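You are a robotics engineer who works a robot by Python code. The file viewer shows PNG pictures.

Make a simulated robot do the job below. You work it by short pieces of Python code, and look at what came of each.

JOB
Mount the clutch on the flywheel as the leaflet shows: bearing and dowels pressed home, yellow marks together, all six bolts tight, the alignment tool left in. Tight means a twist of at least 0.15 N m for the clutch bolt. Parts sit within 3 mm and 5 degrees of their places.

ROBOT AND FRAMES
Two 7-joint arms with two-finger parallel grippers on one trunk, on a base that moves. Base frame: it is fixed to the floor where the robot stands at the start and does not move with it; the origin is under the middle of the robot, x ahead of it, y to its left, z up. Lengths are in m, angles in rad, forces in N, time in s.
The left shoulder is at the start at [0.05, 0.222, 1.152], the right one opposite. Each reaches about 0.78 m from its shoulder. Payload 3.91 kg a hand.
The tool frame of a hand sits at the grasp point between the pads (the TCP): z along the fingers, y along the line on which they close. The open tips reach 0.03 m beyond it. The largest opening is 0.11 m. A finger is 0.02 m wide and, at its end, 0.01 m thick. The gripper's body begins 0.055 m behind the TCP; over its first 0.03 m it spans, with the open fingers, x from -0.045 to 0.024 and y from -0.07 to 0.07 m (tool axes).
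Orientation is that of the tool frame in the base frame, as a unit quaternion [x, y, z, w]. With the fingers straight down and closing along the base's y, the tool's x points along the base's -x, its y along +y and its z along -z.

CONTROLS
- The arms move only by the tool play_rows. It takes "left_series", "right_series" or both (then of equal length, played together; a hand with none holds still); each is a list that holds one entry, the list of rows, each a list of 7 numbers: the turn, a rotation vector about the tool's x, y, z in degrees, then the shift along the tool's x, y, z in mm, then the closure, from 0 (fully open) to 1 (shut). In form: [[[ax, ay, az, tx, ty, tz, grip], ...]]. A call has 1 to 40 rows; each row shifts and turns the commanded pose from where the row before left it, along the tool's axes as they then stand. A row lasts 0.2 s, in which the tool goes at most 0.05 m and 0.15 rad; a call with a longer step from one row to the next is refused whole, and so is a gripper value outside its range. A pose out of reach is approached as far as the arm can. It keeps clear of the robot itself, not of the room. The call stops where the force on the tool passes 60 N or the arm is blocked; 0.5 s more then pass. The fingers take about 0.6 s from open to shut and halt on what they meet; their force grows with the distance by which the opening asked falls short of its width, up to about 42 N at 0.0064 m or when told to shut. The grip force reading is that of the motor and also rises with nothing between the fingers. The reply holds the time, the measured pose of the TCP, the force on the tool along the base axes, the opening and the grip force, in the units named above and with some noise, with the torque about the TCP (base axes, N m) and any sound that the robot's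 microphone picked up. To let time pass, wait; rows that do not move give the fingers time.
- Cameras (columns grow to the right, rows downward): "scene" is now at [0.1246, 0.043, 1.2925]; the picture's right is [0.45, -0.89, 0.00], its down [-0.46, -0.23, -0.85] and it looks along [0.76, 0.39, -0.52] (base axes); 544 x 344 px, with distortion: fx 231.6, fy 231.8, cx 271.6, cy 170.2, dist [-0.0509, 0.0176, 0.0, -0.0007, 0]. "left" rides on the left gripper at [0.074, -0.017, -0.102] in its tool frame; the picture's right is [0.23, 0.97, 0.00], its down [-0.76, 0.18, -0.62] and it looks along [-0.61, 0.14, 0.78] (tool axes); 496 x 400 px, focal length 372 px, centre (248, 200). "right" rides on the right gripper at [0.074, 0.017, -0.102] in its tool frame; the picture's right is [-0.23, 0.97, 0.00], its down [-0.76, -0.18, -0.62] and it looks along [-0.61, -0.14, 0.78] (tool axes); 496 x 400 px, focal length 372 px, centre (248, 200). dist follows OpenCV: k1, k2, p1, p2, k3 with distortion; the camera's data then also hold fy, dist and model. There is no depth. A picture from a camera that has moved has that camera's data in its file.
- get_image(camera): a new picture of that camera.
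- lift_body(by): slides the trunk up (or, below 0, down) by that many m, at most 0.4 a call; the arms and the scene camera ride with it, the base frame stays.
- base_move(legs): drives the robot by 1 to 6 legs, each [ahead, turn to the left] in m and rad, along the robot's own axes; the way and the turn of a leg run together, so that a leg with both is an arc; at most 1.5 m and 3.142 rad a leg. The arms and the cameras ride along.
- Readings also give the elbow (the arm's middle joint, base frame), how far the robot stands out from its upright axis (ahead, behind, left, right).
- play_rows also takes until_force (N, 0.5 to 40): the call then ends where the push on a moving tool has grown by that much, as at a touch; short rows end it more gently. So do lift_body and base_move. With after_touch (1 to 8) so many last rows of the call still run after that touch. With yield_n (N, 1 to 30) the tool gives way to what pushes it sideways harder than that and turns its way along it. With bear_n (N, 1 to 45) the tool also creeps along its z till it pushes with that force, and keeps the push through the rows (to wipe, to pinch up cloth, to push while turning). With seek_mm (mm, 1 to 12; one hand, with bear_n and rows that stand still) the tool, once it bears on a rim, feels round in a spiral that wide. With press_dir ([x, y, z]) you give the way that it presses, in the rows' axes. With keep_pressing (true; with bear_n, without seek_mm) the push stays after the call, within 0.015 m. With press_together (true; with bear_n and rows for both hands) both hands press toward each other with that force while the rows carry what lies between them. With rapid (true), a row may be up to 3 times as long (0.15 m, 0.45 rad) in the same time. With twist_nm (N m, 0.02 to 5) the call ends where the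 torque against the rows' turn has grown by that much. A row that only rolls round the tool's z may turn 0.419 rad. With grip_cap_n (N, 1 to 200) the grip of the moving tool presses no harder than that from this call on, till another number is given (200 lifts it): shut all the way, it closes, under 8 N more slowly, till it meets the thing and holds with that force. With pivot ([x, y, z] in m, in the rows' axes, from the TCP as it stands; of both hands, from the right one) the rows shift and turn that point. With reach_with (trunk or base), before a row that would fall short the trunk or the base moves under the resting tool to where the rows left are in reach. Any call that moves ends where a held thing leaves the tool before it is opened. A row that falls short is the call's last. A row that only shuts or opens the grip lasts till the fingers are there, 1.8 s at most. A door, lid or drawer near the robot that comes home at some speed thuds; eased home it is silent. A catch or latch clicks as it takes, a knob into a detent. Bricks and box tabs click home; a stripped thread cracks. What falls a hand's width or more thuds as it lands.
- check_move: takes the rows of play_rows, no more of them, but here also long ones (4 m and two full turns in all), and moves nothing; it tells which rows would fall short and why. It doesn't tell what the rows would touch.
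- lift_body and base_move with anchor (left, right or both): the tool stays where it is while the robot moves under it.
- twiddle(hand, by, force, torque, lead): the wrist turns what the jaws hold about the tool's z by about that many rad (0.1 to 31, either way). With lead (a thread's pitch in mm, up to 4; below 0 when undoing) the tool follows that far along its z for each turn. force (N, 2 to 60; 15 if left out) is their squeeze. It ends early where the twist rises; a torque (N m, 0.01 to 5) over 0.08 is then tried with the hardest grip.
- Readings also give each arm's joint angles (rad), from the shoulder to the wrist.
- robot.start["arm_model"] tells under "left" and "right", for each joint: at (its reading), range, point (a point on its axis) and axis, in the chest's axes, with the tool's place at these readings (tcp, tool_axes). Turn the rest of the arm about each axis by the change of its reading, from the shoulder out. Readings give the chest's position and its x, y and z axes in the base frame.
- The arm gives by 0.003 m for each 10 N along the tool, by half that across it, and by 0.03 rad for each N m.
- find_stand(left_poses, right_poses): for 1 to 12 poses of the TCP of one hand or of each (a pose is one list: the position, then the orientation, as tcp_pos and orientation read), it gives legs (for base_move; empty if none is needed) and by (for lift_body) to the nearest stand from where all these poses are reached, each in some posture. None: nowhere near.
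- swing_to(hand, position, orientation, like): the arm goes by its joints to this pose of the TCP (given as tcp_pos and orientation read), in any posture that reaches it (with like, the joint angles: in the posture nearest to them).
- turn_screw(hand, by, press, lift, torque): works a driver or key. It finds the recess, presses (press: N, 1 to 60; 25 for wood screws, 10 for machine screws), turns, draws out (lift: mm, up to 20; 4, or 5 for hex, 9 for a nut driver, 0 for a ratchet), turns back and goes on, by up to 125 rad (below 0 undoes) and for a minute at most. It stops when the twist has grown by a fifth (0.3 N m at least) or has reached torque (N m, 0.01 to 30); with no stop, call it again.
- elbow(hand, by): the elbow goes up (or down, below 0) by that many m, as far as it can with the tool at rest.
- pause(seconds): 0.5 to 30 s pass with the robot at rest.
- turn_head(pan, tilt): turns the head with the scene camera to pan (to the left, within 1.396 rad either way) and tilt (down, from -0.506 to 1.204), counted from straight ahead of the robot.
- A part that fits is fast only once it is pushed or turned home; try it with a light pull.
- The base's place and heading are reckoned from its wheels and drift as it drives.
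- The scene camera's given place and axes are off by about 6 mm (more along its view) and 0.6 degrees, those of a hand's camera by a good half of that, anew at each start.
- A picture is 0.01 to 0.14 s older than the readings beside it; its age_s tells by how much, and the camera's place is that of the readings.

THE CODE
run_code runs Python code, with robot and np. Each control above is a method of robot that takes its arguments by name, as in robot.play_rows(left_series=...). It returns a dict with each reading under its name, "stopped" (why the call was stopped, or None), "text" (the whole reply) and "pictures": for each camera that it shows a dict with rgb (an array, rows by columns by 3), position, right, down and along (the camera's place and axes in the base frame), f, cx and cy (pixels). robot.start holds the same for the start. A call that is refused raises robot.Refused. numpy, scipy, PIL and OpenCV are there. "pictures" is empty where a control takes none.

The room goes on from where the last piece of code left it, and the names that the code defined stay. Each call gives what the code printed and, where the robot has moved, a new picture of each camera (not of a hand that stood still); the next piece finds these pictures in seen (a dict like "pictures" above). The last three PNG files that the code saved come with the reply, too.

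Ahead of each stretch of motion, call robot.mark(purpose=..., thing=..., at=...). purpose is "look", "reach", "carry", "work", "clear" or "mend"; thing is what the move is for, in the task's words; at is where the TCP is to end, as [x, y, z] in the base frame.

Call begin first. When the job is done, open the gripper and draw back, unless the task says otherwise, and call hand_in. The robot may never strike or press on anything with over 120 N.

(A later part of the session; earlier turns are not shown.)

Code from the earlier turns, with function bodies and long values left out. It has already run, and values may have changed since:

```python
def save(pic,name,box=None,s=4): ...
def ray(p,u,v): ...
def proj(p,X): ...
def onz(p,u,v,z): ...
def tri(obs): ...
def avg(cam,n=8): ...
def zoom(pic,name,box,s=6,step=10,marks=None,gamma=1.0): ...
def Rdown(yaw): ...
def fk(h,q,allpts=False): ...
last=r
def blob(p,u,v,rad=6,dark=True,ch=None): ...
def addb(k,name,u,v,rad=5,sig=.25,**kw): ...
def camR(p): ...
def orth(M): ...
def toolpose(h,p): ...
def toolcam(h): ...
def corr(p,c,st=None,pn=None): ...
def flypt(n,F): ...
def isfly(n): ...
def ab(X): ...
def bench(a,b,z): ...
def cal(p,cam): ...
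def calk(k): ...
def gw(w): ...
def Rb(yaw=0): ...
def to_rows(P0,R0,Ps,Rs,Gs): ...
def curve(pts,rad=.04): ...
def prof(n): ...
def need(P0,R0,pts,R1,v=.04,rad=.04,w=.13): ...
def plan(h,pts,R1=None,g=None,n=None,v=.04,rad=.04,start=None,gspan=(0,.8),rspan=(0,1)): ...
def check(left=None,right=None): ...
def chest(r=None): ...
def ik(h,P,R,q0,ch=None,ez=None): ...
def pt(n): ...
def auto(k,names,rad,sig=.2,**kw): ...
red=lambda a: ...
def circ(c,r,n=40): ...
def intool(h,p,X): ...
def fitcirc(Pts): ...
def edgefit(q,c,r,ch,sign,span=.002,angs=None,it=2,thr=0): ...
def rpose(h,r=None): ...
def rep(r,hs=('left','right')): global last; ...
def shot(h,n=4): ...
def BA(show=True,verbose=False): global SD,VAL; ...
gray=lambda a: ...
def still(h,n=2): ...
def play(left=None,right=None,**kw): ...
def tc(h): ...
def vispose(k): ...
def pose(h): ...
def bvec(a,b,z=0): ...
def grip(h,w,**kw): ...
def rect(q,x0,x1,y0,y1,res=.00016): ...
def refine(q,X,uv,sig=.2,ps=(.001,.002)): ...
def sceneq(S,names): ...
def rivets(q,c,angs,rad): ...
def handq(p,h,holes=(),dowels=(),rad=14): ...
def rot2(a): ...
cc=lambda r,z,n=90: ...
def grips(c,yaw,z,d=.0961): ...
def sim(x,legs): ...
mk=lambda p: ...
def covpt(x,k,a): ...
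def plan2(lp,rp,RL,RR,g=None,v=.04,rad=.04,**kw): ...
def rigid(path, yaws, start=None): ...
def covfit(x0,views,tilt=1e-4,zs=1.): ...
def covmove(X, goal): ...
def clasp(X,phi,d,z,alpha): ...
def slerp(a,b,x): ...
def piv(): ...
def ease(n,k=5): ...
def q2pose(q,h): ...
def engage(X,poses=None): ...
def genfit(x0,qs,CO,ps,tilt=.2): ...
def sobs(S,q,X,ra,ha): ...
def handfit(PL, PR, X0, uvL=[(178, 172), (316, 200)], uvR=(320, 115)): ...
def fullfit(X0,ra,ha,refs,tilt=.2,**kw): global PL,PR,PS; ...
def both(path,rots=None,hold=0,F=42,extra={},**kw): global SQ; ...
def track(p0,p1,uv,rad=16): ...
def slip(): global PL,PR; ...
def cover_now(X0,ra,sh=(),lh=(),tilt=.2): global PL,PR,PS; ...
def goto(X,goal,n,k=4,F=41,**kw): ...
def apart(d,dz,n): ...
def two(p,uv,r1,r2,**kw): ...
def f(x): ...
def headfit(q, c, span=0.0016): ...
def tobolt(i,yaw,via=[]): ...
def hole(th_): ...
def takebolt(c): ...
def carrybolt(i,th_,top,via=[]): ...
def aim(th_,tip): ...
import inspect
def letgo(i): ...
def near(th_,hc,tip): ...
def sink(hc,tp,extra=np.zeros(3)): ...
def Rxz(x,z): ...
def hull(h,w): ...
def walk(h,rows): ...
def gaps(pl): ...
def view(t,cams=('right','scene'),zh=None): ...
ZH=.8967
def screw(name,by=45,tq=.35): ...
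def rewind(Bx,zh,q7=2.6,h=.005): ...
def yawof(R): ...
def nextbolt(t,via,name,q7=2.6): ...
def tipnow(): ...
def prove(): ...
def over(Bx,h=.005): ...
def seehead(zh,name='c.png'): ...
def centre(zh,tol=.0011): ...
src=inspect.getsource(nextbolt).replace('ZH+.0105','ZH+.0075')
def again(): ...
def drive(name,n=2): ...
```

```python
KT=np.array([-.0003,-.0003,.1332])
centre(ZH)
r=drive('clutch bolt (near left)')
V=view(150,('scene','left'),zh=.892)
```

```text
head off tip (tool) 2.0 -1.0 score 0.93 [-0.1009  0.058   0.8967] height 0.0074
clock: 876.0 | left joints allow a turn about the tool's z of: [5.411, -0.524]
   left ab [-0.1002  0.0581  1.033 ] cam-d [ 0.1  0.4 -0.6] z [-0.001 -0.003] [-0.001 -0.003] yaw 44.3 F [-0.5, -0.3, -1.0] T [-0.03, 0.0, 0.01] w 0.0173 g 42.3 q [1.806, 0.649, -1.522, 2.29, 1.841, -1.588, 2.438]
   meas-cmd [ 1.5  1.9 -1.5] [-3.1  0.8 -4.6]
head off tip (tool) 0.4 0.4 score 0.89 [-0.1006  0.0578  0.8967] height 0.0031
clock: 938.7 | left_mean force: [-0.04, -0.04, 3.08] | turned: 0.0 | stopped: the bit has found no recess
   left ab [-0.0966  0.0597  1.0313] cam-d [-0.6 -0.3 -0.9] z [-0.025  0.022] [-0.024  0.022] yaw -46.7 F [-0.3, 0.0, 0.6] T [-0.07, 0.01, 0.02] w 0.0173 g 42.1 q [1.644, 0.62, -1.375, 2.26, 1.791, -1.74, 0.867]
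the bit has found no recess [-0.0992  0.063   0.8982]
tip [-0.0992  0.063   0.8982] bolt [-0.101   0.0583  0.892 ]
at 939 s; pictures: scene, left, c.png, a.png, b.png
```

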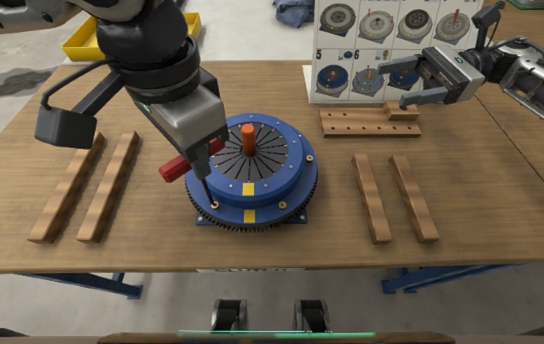

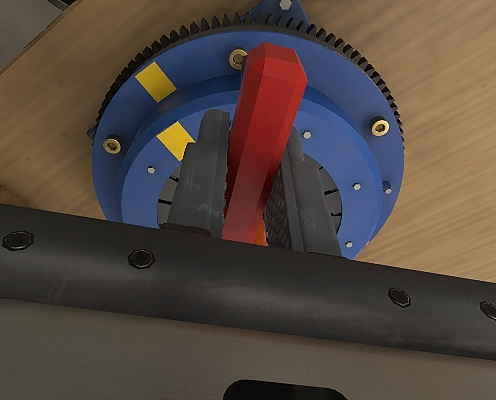

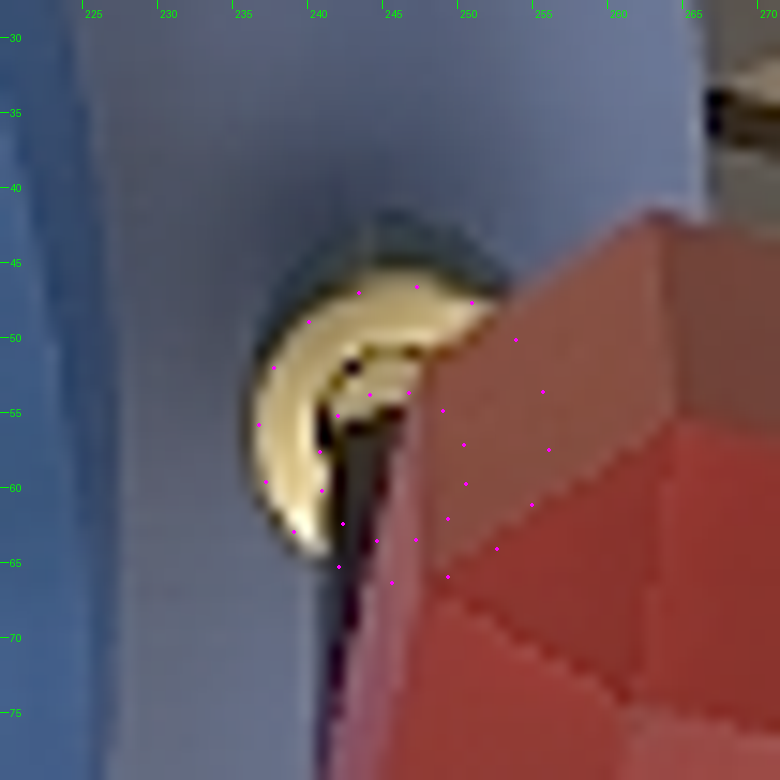

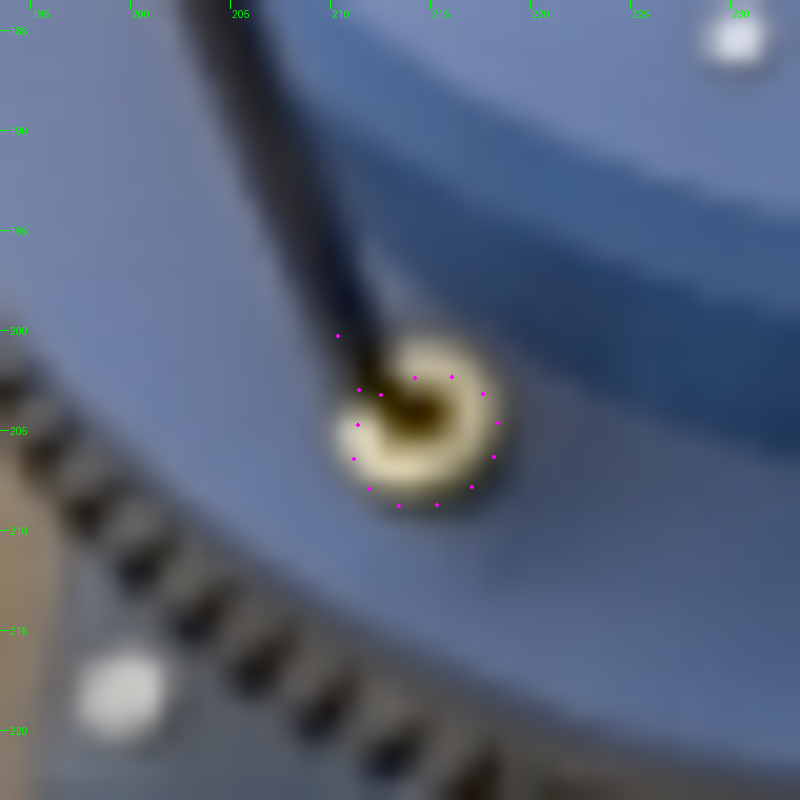

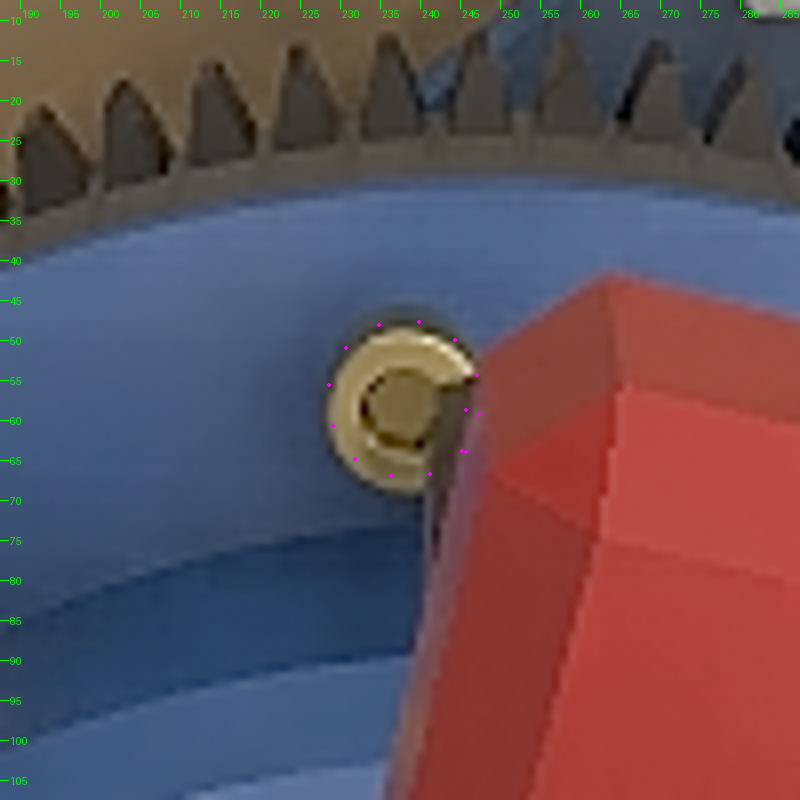

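```python
Bl=onz(V['left'],238,58.6,ZH);print(ab(Bl))
robot.mark(purpose='mend',thing='hex key onto the clutch bolt (near left)',at=list(np.r_[Bl[:2],ZH+.005+KT[2]]))
P,R=pose('left');R1=Rb(yawof(R)+90);T=np.r_[Bl[:2],ZH+.005]-R1.apply(KT)
play(left=plan('left',[P+[0,0,.003],T],R1,rad=.002))
c,d,sc=seehead(ZH)
```

```text
[-0.1016  0.0587  0.8967]
clock: 942.0 | left joints allow a turn about the tool's z of: [5.411, -0.524]
   left ab [-0.1014  0.0578  1.0346] cam-d [ 0.2 -0.6 -0. ] z [0.001 0.001] [0.001 0.001] yaw 43.4 F [0.6, 0.3, -0.2] T [-0.03, 0.01, 0.0] w 0.0173 g 42.6 q [1.758, 0.644, -1.47, 2.295, 1.824, -1.632, 2.44]
   meas-cmd [ 0.7 -0.9 -0.3] [ 1.2 -1.3  3.1]
head off tip (tool) 0.4 -0.8 score 0.91 [-0.1005  0.0571  0.8967] height 0.0047
at 942 s; pictures: scene, left, c.png
```

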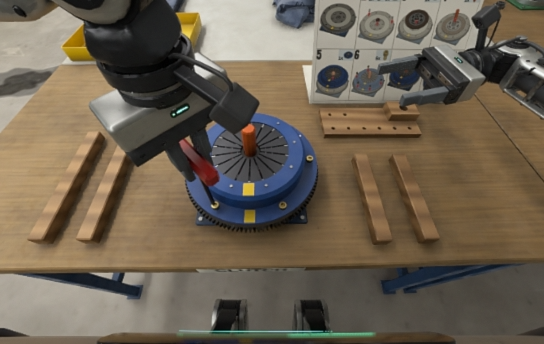

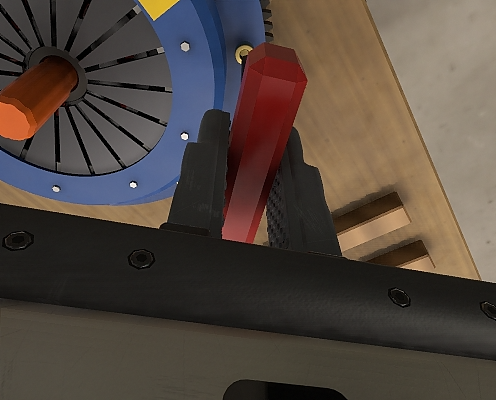

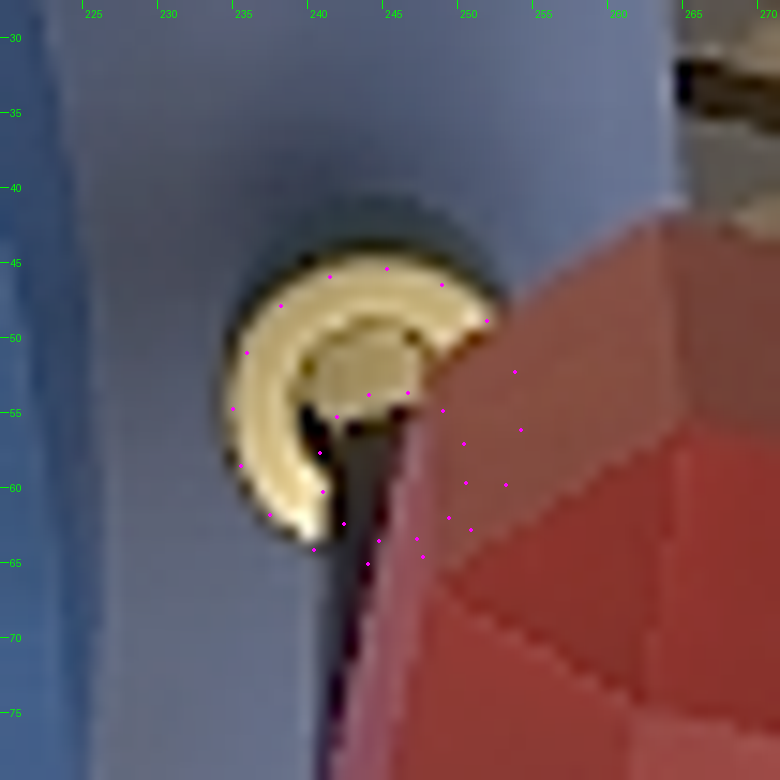

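```python
def engage(zh,c):
    P,R=pose('left');t=tipnow();d=R.inv().apply(np.r_[c[:2],zh+.0015]-t)*1000;print('d',d)
    r=play(left=[[0,0,0,d[0],d[1],max(0,d[2]),1]])
    r=play(left=[[0,0,0,0,0,0,1]]+[[0,0,6,0,0,0,1]]*11,bear_n=6)
    print('tip below head %.4f'%(zh-tipnow()[2]));return r
robot.mark(purpose='work',thing='clutch bolt (near left)',at=list(pose('left')[0]-[0,0,.012]))
r=engage(ZH,c)
V=view(150,('scene','left'))
```

```text
d [ 0.3975 -0.8007  3.1615]
clock: 942.5 | left joints allow a turn about the tool's z of: [5.411, -0.524]
   left ab [-0.1037  0.0572  1.0313] cam-d [ 0.4 -0.9 -0.3] z [0.    0.003] [-0.001  0.003] yaw 43.2 F [-0.2, -0.9, -0.7] T [0.02, -0.01, -0.04] w 0.0173 g 41.8 q [1.752, 0.641, -1.475, 2.299, 1.815, -1.628, 2.445]
   meas-cmd [-1.9 -0.6 -0.5] [ 2.9 -0.1 -0.7]
clock: 945.3 | left joints allow a turn about the tool's z of: [4.363, -1.745]
   left ab [-0.1027  0.0585  1.0254] cam-d [-0.   0.2 -0.3] z [0.002 0.   ] [0.003 0.001] yaw -22.6 F [0.0, 0.0, 2.7] T [-0.04, 0.03, 0.03] w 0.0173 g 42.0 q [1.653, 0.639, -1.396, 2.306, 1.768, -1.689, 1.307]
tip below head 0.0045
tip [-0.1022  0.0581  0.8922] bolt [-0.101   0.0583  0.8967]
at 945 s; pictures: scene, left, a.png, b.png
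```

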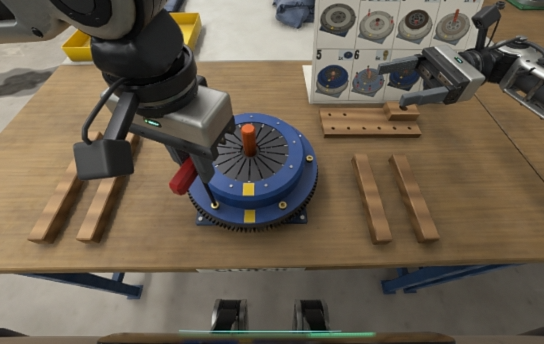

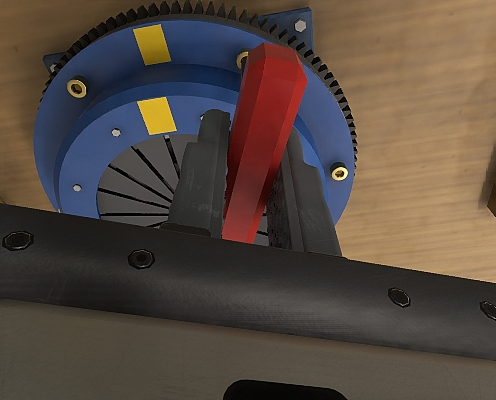

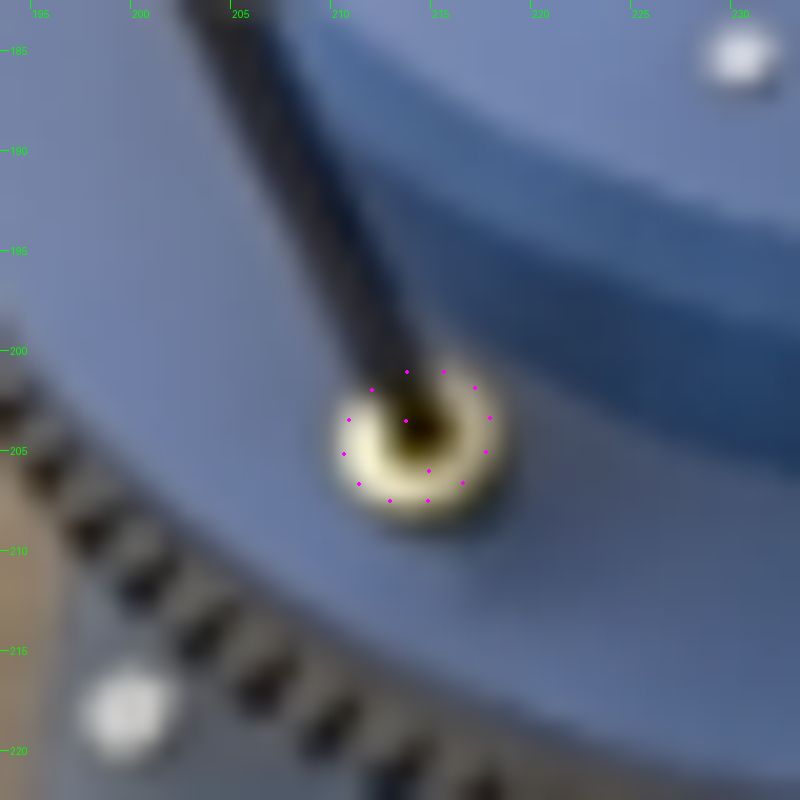

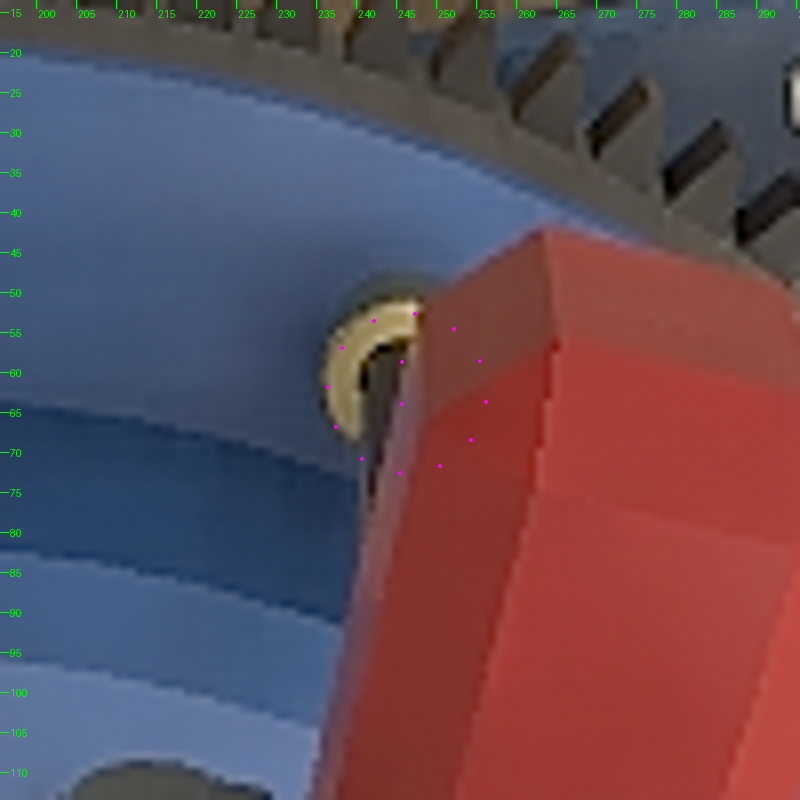

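```python
def rolls(deg,vmax):
    n=int(np.ceil(abs(deg)/vmax))+1;w=np.r_[.5,np.ones(n-2),.5] if n>2 else np.ones(n);w=w/w.sum();return [[0,0,float(deg*x),0,0,0,1] for x in w]
def brief(r,tag):
    print(tag,'t',r['clock'],'tip',ab(tipnow()),'F',r['left_ft_force'],'T',r['left_torque'],'q7',r['left_joint angles'][6],'lean',pose('left')[1].apply([0,0,1])[:2].round(3),r['stopped'] or '', [l for l in r['text'].split('\n') if 'sound' in l or 'heard' in l] or '')
import io,contextlib
def quiet(tag,**kw):
    with contextlib.redirect_stdout(io.StringIO()): r=play(**kw)
    brief(r,tag);return r
def forward(v=16):
    deg=np.degrees(last['left_joint angles'][6]+2.62)
    return quiet('fwd',left=rolls(deg,v),bear_n=6,twist_nm=.3)
def back():
    zb=tipnow()[2];deg=min(300,np.degrees(2.58-last['left_joint angles'][6]))
    quiet('back',left=[[0,0,0,0,0,-4,1],[0,0,0,0,0,-4,1]]+rolls(-deg,21));return zb
def dropin(zb):
    zh=zb+.0038;c,d,sc=seehead(zh);assert sc>.5 and d<.003
    P,R=pose('left');d=R.inv().apply(np.r_[c[:2],zh+.001]-tipnow())*1000
    r=quiet('in',left=[[0,0,0,d[0],d[1],0,1],[0,0,2,0,0,0,1]]+[[0,0,6,0,0,0,1]]*11,bear_n=6,twist_nm=.3)
    return r,tipnow()[2]<zb+.0017
r=forward();assert not r['stopped']
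zb=back();r,ok=dropin(zb);print(ok)
```

```text
fwd t 949.0 tip [-0.0997  0.0573  0.8919] F [1.4, -1.0, 4.3] T [-0.15, -0.16, 0.0] q7 -2.592 lean [ 0.012 -0.009]  
back t 953.2 tip [-0.1014  0.0585  0.897 ] F [-0.4, -0.3, -0.9] T [0.01, -0.02, -0.02] q7 2.484 lean [-0.003  0.001]  
head off tip (tool) 0.2 -0.6 score 0.91 [-0.1011  0.058   0.8957] height 0.0014
in t 956.2 tip [-0.1016  0.0574  0.8962] F [-0.6, 1.5, 5.7] T [0.15, 0.1, -0.01] q7 1.342 lean [0.001 0.009]  
False
at 956 s; pictures: scene, left, c.png
```

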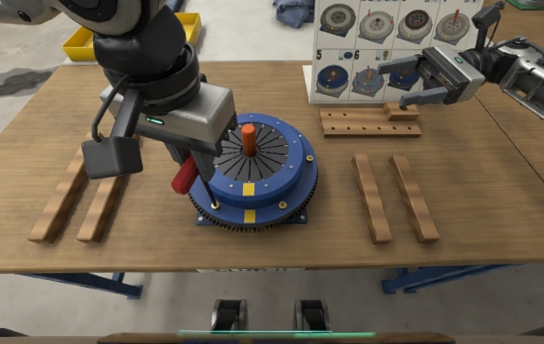

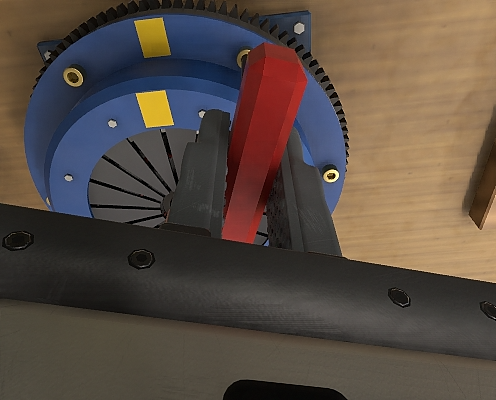

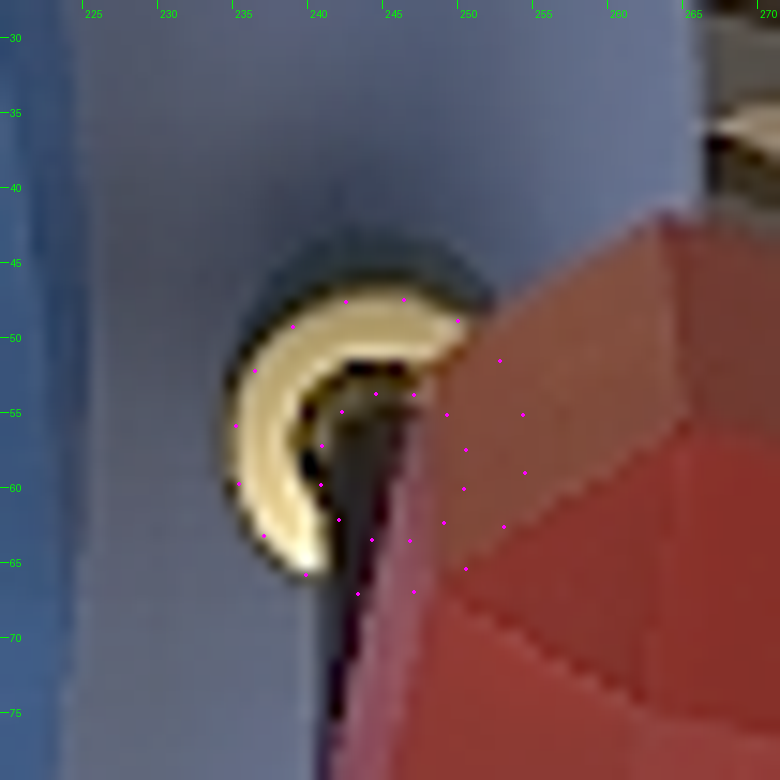

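```python
c,d,sc=seehead(.8962)
```

```text
head off tip (tool) 0.0 0.2 score 0.76 [-0.1016  0.0575  0.8962] height 0.0000
at 956 s; pictures: c.png
```

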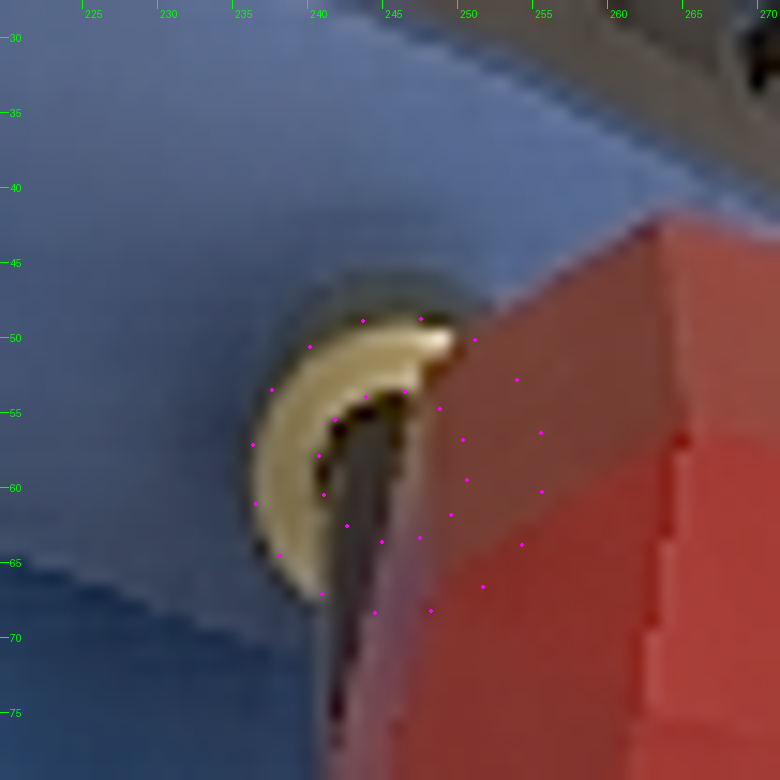

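```python
r=quiet('in',left=[[0,0,5,0,0,0,1]]*14,bear_n=3,twist_nm=.3)
c,d,sc=seehead(.8958)
```

```text
in t 959.5 tip [-0.1017  0.0597  0.8929] F [0.2, 2.4, -0.6] T [0.32, -0.04, 0.0] q7 0.134 lean [-0.002  0.013]  
head off tip (tool) 0.4 0.0 score 0.81 [-0.1018  0.06    0.8958] height -0.0029
at 960 s; pictures: scene, left, c.png
```

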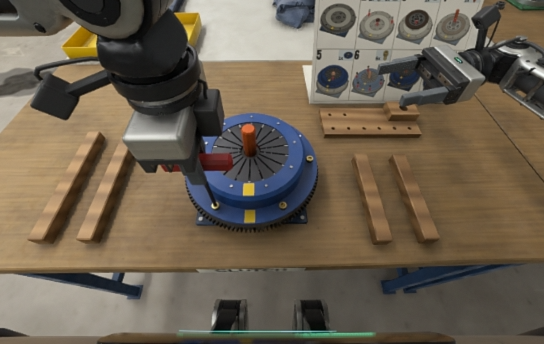

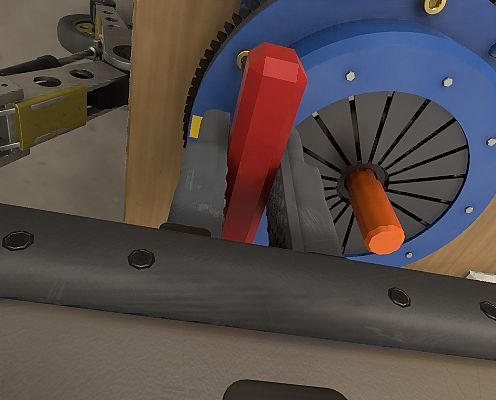

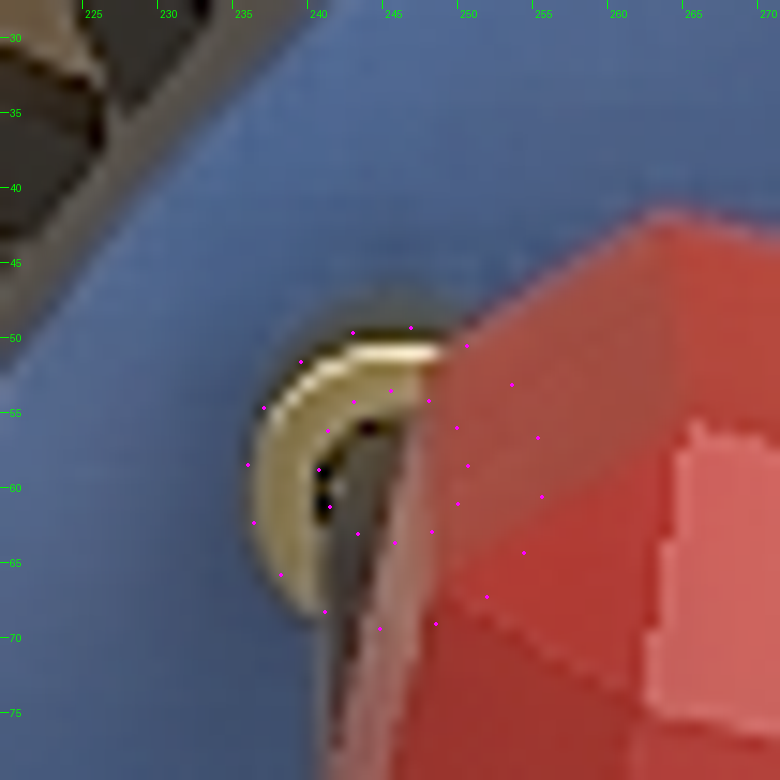

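```python
def relief():
    T=last['left_torque'];F=np.array([-T[1],T[0],0])/.133;d=pose('left')[1].inv().apply(F)*.45
    return [[0,0,3,float(d[0]),float(d[1]),0,1]] if np.linalg.norm(F)>.7 else []
def forward(v=16):
    rl=relief();deg=np.degrees(last['left_joint angles'][6]+2.68)-3*len(rl)
    return quiet('fwd',left=rl+rolls(deg,v),bear_n=6,twist_nm=.3)
def back():
    zb=tipnow()[2];quiet('back',left=[[0,0,-1,0,0,-4.5,1],[0,0,-1,0,0,-4.5,1]]+rolls(-301,21));return zb
def dropin(zb):
    zh=zb+.0038;c,d,sc=seehead(zh);assert sc>.5 and d<.003
    P,R=pose('left');d=R.inv().apply(np.r_[c[:2],zh+.001]-tipnow())*1000
    r=quiet('in',left=[[0,0,0,d[0],d[1],0,1]]+[[0,0,0,0,0,0,1]]*3,bear_n=4)
    if tipnow()[2]>zb+.0017: r=quiet('in2',left=relief()+[[0,0,5,0,0,0,1]]*13,bear_n=3,twist_nm=.3)
    return r,tipnow()[2]<zb+.0017
r=forward();assert not r['stopped']
zb=back();r,ok=dropin(zb);print(ok)
```

```text
fwd t 962.3 tip [-0.1003  0.0566  0.8906] F [1.3, -0.8, 5.0] T [-0.15, -0.11, 0.03] q7 -2.655 lean [ 0.005 -0.004]  
back t 966.4 tip [-0.1003  0.0587  0.8986] F [0.1, 0.0, -0.1] T [0.0, -0.01, -0.01] q7 2.546 lean [-0.002  0.001]  
head off tip (tool) 1.0 -0.4 score 0.94 [-0.1006  0.0576  0.8944] height 0.0042
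in t 967.4 tip [-0.1015  0.0581  0.896 ] F [-0.2, 0.6, 5.9] T [0.09, 0.09, 0.01] q7 2.552 lean [-0.003  0.003]  
in2 t 970.7 tip [-0.1017  0.058   0.8937] F [0.8, 0.3, -0.4] T [0.0, 0.04, 0.01] q7 1.4 lean [0.    0.004]  
False
at 971 s; pictures: scene, left, c.png
```

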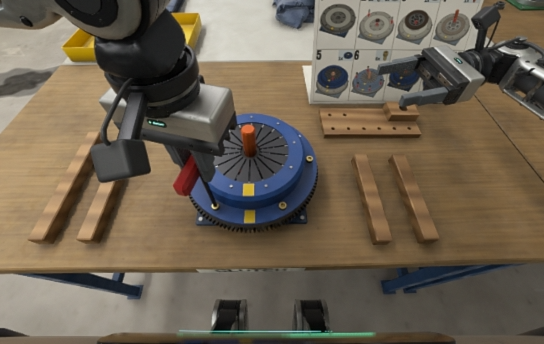

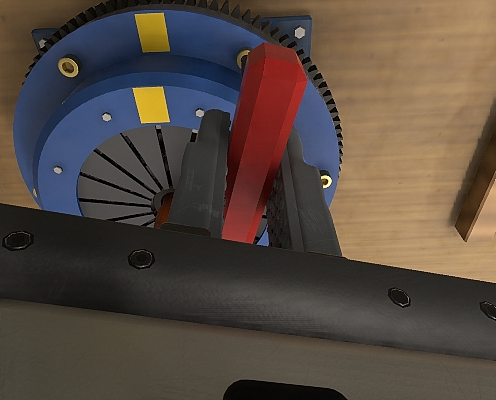

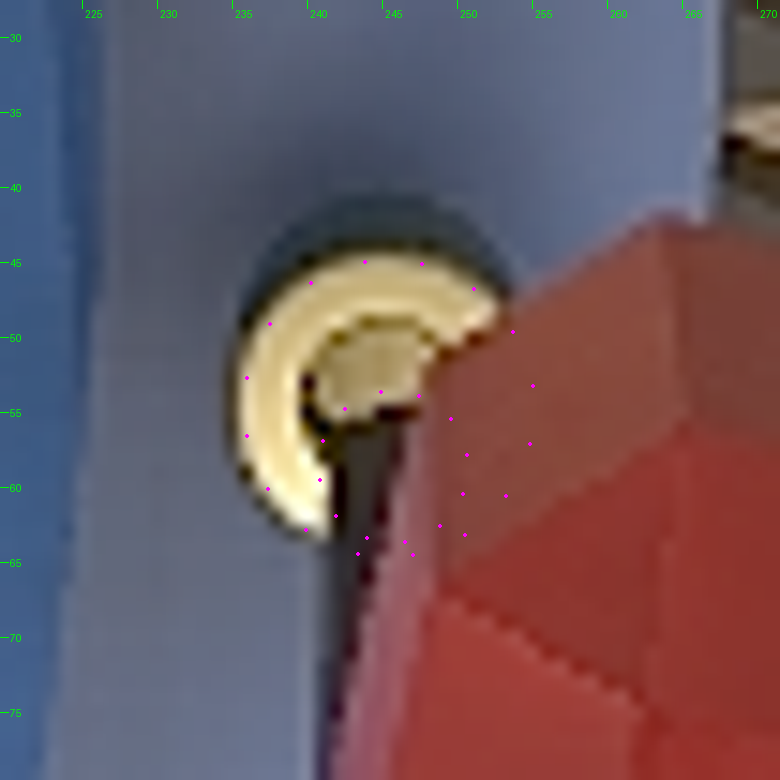

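```python
def back():
    zb=tipnow()[2];quiet('back',left=[[0,0,-1,0,0,-4.5,1],[0,0,-1,0,0,-4.5,1]]+rolls(-304,21));return zb
def stroke(zh):
    c,d,sc=seehead(zh);assert sc>.5 and d<.003
    P,R=pose('left');d=R.inv().apply(np.r_[c[:2],zh+.001]-tipnow())*1000;deg=np.degrees(last['left_joint angles'][6]+2.70)
    return quiet('stroke',left=[[0,0,0,d[0],d[1],0,1],[0,0,1,0,0,0,1],[0,0,2,0,0,0,1],[0,0,3,0,0,0,1]]+[[0,0,6.5,0,0,0,1]]*10+rolls(deg-71,15),bear_n=4,twist_nm=.3)
r=forward()
if not r['stopped']:
    zb=back();r=stroke(zb+.0045)
```

```text
fwd t 974.4 tip [-0.0995  0.0578  0.89  ] F [2.3, -0.3, 5.3] T [-0.15, -0.19, -0.01] q7 -2.634 lean [ 0.012 -0.005]  
back t 978.4 tip [-0.1009  0.0583  0.8967] F [-0.1, -0.1, -0.7] T [-0.02, 0.0, 0.02] q7 2.634 lean [-0.002  0.003]  
head off tip (tool) 0.0 -0.8 score 0.94 [-0.1003  0.0578  0.8945] height 0.0022
stroke t 985.2 tip [-0.0998  0.0578  0.8895] F [0.7, -0.3, 3.6] T [-0.11, -0.15, 0.01] q7 -2.627 lean [ 0.008 -0.004]
at 985 s; pictures: scene, left, c.png
```

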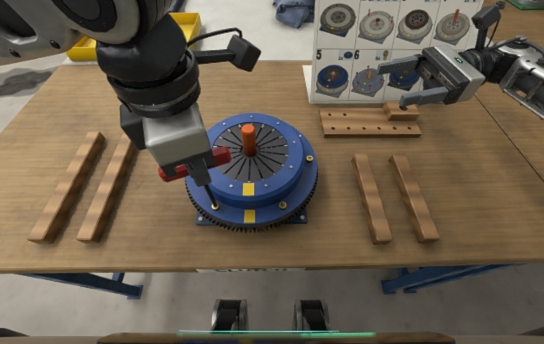

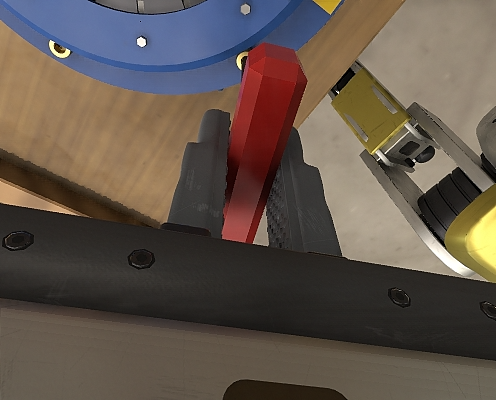

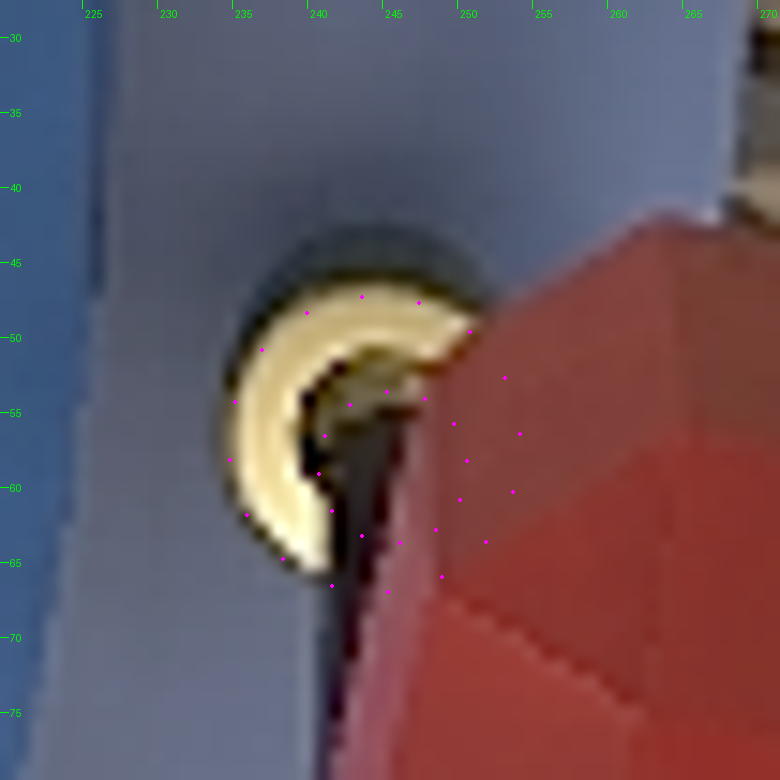

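```python
def slowstroke(zh):
    c,d,sc=seehead(zh);assert sc>.5 and d<.003
    P,R=pose('left');d=R.inv().apply(np.r_[c[:2],zh+.001]-tipnow())*1000;deg=np.degrees(last['left_joint angles'][6]+2.70)
    return quiet('slow',left=[[0,0,0,d[0],d[1],0,1],[0,0,2,0,0,0,1],[0,0,4,0,0,0,1]]+[[0,0,7,0,0,0,1]]*9+[[0,0,float((deg-69)/28),0,0,0,1]]*28,bear_n=4,twist_nm=.13)
zb=back();r=slowstroke(zb+.0042)
if not r['stopped']:
    zb=back();r=slowstroke(zb+.0042)
print(r['text'].split('\n')[-2:])
V=view(150,('scene','left'),zh=.892)
```

```text
back t 989.3 tip [-0.1005  0.057   0.8963] F [0.9, -0.2, -1.4] T [-0.01, 0.02, -0.01] q7 2.642 lean [-0.  0.]  
head off tip (tool) 0.0 0.4 score 0.89 [-0.1008  0.0572  0.8937] height 0.0026
slow t 996.5 tip [-0.099   0.058   0.8877] F [-0.6, 0.4, -1.1] T [0.02, -0.01, -0.06] q7 -1.522 lean [0.006 0.007] stopped in row 34 (left hand): the torque grew by the amount asked; the commanded pose is now the measured one 
['head pan, tilt: [0.0, 0.981]', 'stopped in row 34 (left hand): the torque grew by the amount asked; the commanded pose is now the measured one']
tip [-0.099   0.058   0.8877] bolt [-0.101   0.0583  0.892 ]
at 997 s; pictures: scene, left, c.png, a.png, b.png
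```

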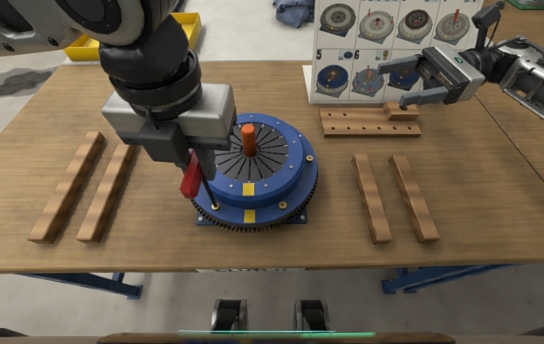

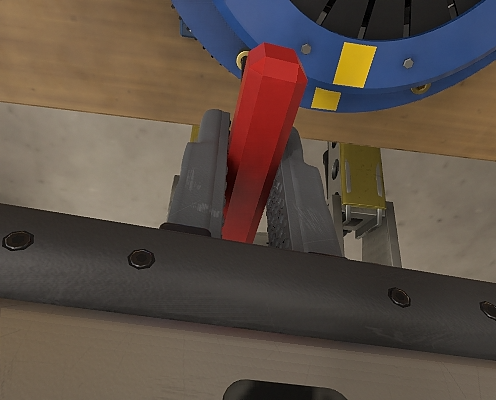

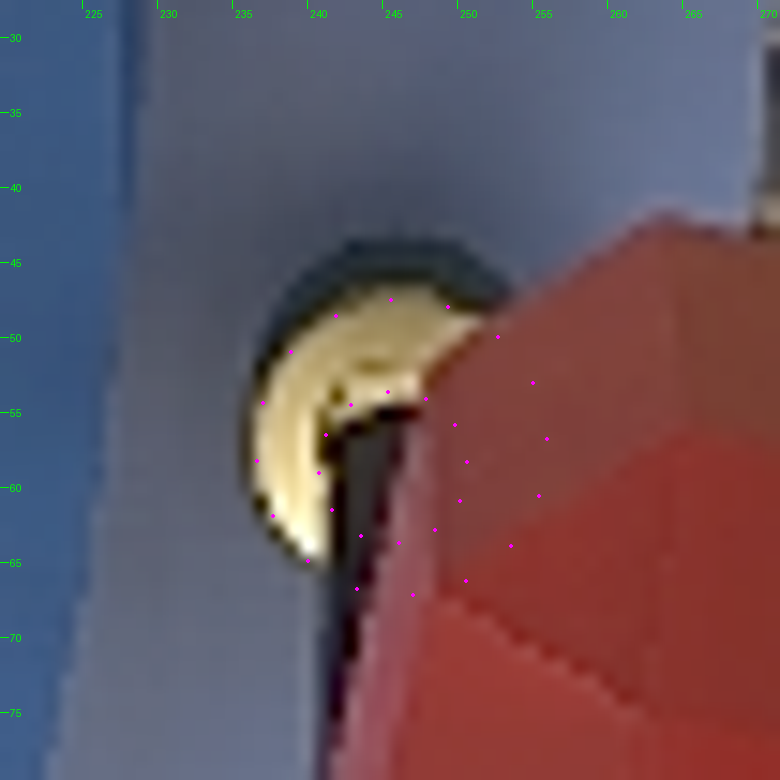

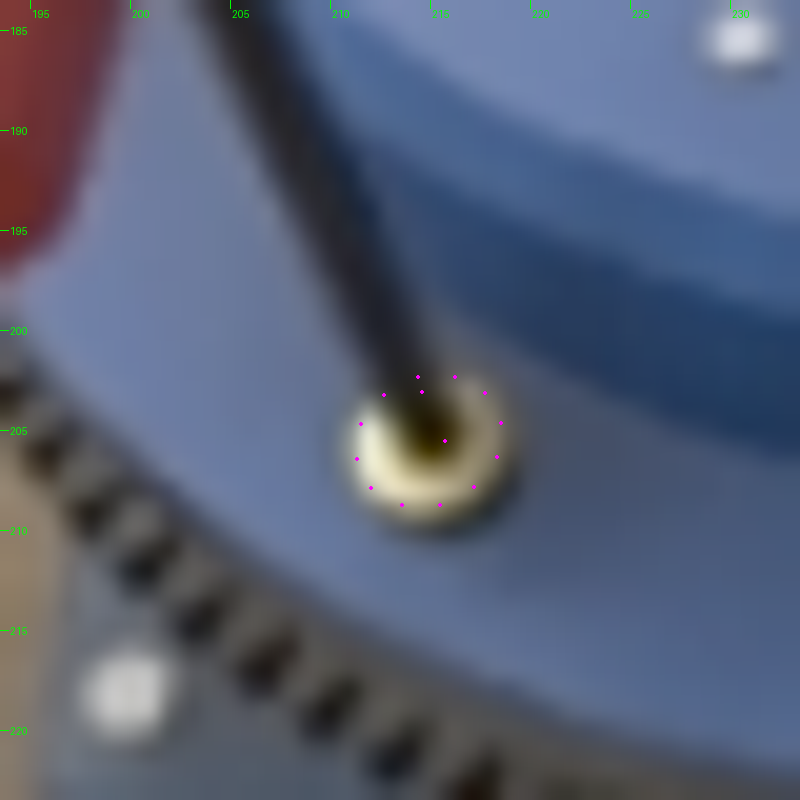

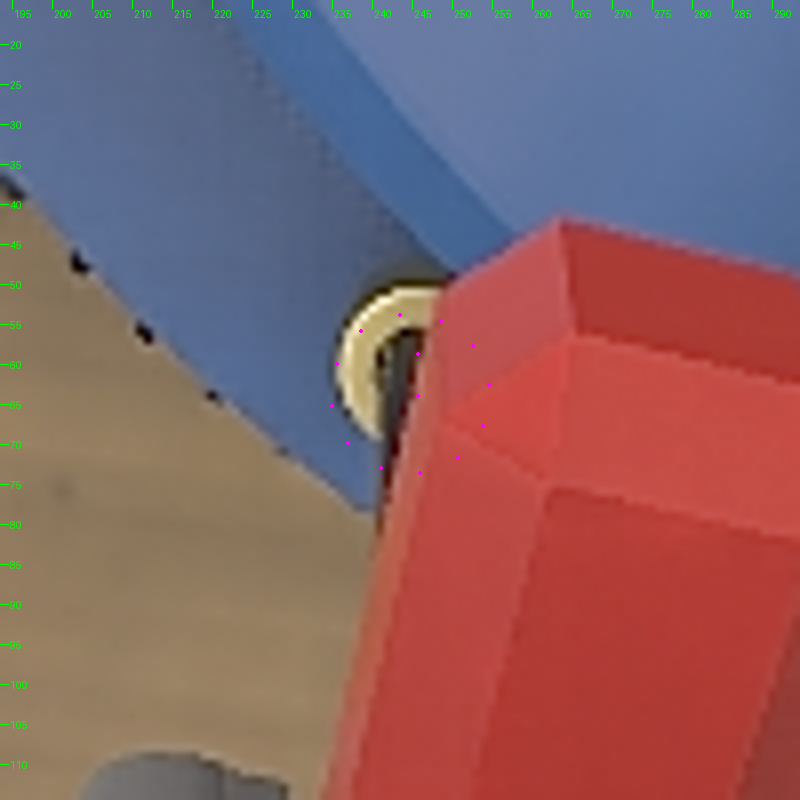

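```python
def tighten():
    r=quiet('tight',left=[[0,0,1.2,0,0,.03,1]]*36,twist_nm=.36);return bool(r['stopped'] and 'torque grew' in r['stopped'])
assert tighten()
nextbolt(-30,[(.028,.048)],'clutch bolt (far right)',q7=2.6)
c,d,sc=seehead(ZH);V=view(-30,('right',))
```

```text
tight t 999.6 tip [-0.0995  0.0592  0.889 ] F [0.8, -0.3, 1.0] T [-0.02, -0.02, 0.11] q7 -1.719 lean [ 0.004 -0.001] stopped in row 10 (left hand): the torque grew by the amount asked; the commanded pose is now the measured one 
ik [ 1.7087  0.0932 -1.5267  1.1827  1.6768 -1.6749  1.116 ] 6.730304569407438e-07 roll 279.18805069727443
every row is in reach
clock: 1008.1 | left joints allow a turn about the tool's z of: [5.585, -0.524]
   left ab [ 0.1015 -0.057   1.0385] cam-d [ 0.7 -0.2  0.4] z [ 0.009 -0.002] [ 0.009 -0.002] yaw 83.2 F [-0.1, -0.7, -1.3] T [-0.02, 0.0, 0.03] w 0.0173 g 42.3 q [1.829, 0.099, -1.716, 1.201, 1.85, -1.55, 2.552]
   meas-cmd [0.4 1.3 1.1] [-2.3 -8.6  5.6]
head off tip (tool) 1.8 -0.2 score 0.95 [ 0.1029 -0.0592  0.8967] height 0.0086
tip [ 0.1028 -0.0574  0.9053] bolt [ 0.101  -0.0583  0.8967]
at 1008 s; pictures: scene, left, c.png, a.png
```

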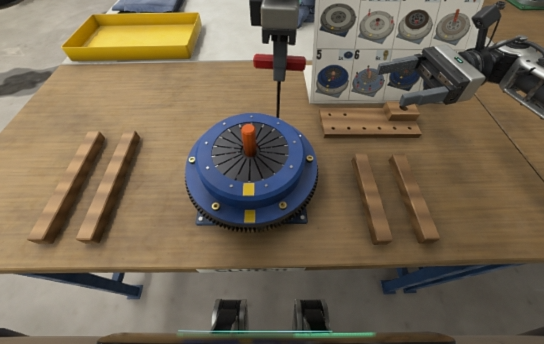

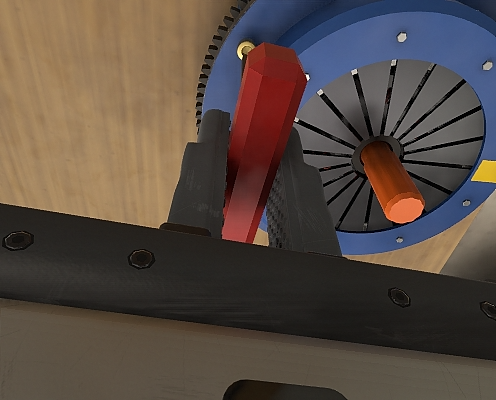

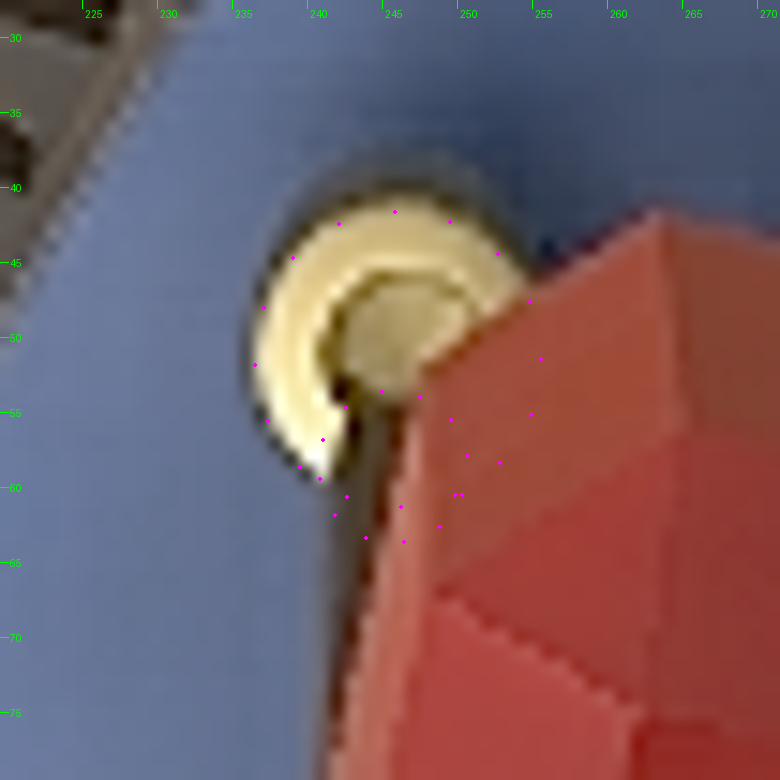

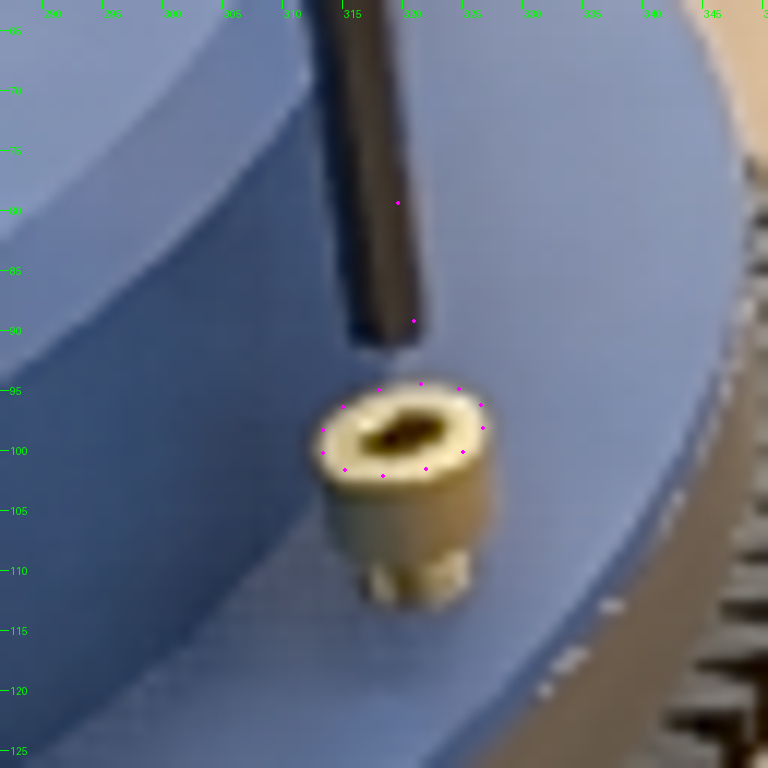

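```python
robot.mark(purpose='work',thing='clutch bolt (far right)',at=list(pose('left')[0]-[0,0,.016]))
r=stroke(ZH);exp=.8925
for k in range(2):
    if r['stopped'] or abs(tipnow()[2]-exp)>.002: break
    zb=back();r=stroke(zb+.0042);exp-=.0009
V=view(-30,('right','left'),zh=.892)
```

```text
head off tip (tool) 1.8 -0.2 score 0.95 [ 0.1029 -0.0592  0.8967] height 0.0086
stroke t 1014.8 tip [ 0.1036 -0.0585  0.8932] F [1.7, 1.5, 2.6] T [0.23, -0.28, -0.01] q7 -2.67 lean [0.013 0.001]  
back t 1018.8 tip [ 0.1021 -0.0607  0.8995] F [0.1, 0.0, -0.2] T [-0.01, -0.01, 0.0] q7 2.665 lean [0.003 0.   ]  
head off tip (tool) -0.6 -0.6 score 0.93 [ 0.1027 -0.0602  0.8974] height 0.0020
stroke t 1025.4 tip [ 0.1036 -0.0586  0.8916] F [0.8, 0.1, 4.0] T [0.0, -0.06, 0.0] q7 -2.705 lean [ 0.008 -0.002]  
back t 1029.5 tip [ 0.1026 -0.059   0.8991] F [-0.3, 0.1, -0.2] T [0.0, 0.03, 0.02] q7 2.635 lean [ 0.004 -0.001]  
head off tip (tool) -0.2 -0.2 score 0.95 [ 0.1028 -0.0588  0.8958] height 0.0033
stroke t 1036.1 tip [ 0.1033 -0.0591  0.8903] F [0.8, -0.5, 2.3] T [-0.06, -0.15, 0.01] q7 -2.705 lean [ 0.006 -0.009]  
tip [ 0.1033 -0.0591  0.8903] bolt [ 0.101  -0.0583  0.892 ]
at 1036 s; pictures: scene, left, c.png, a.png, b.png
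```

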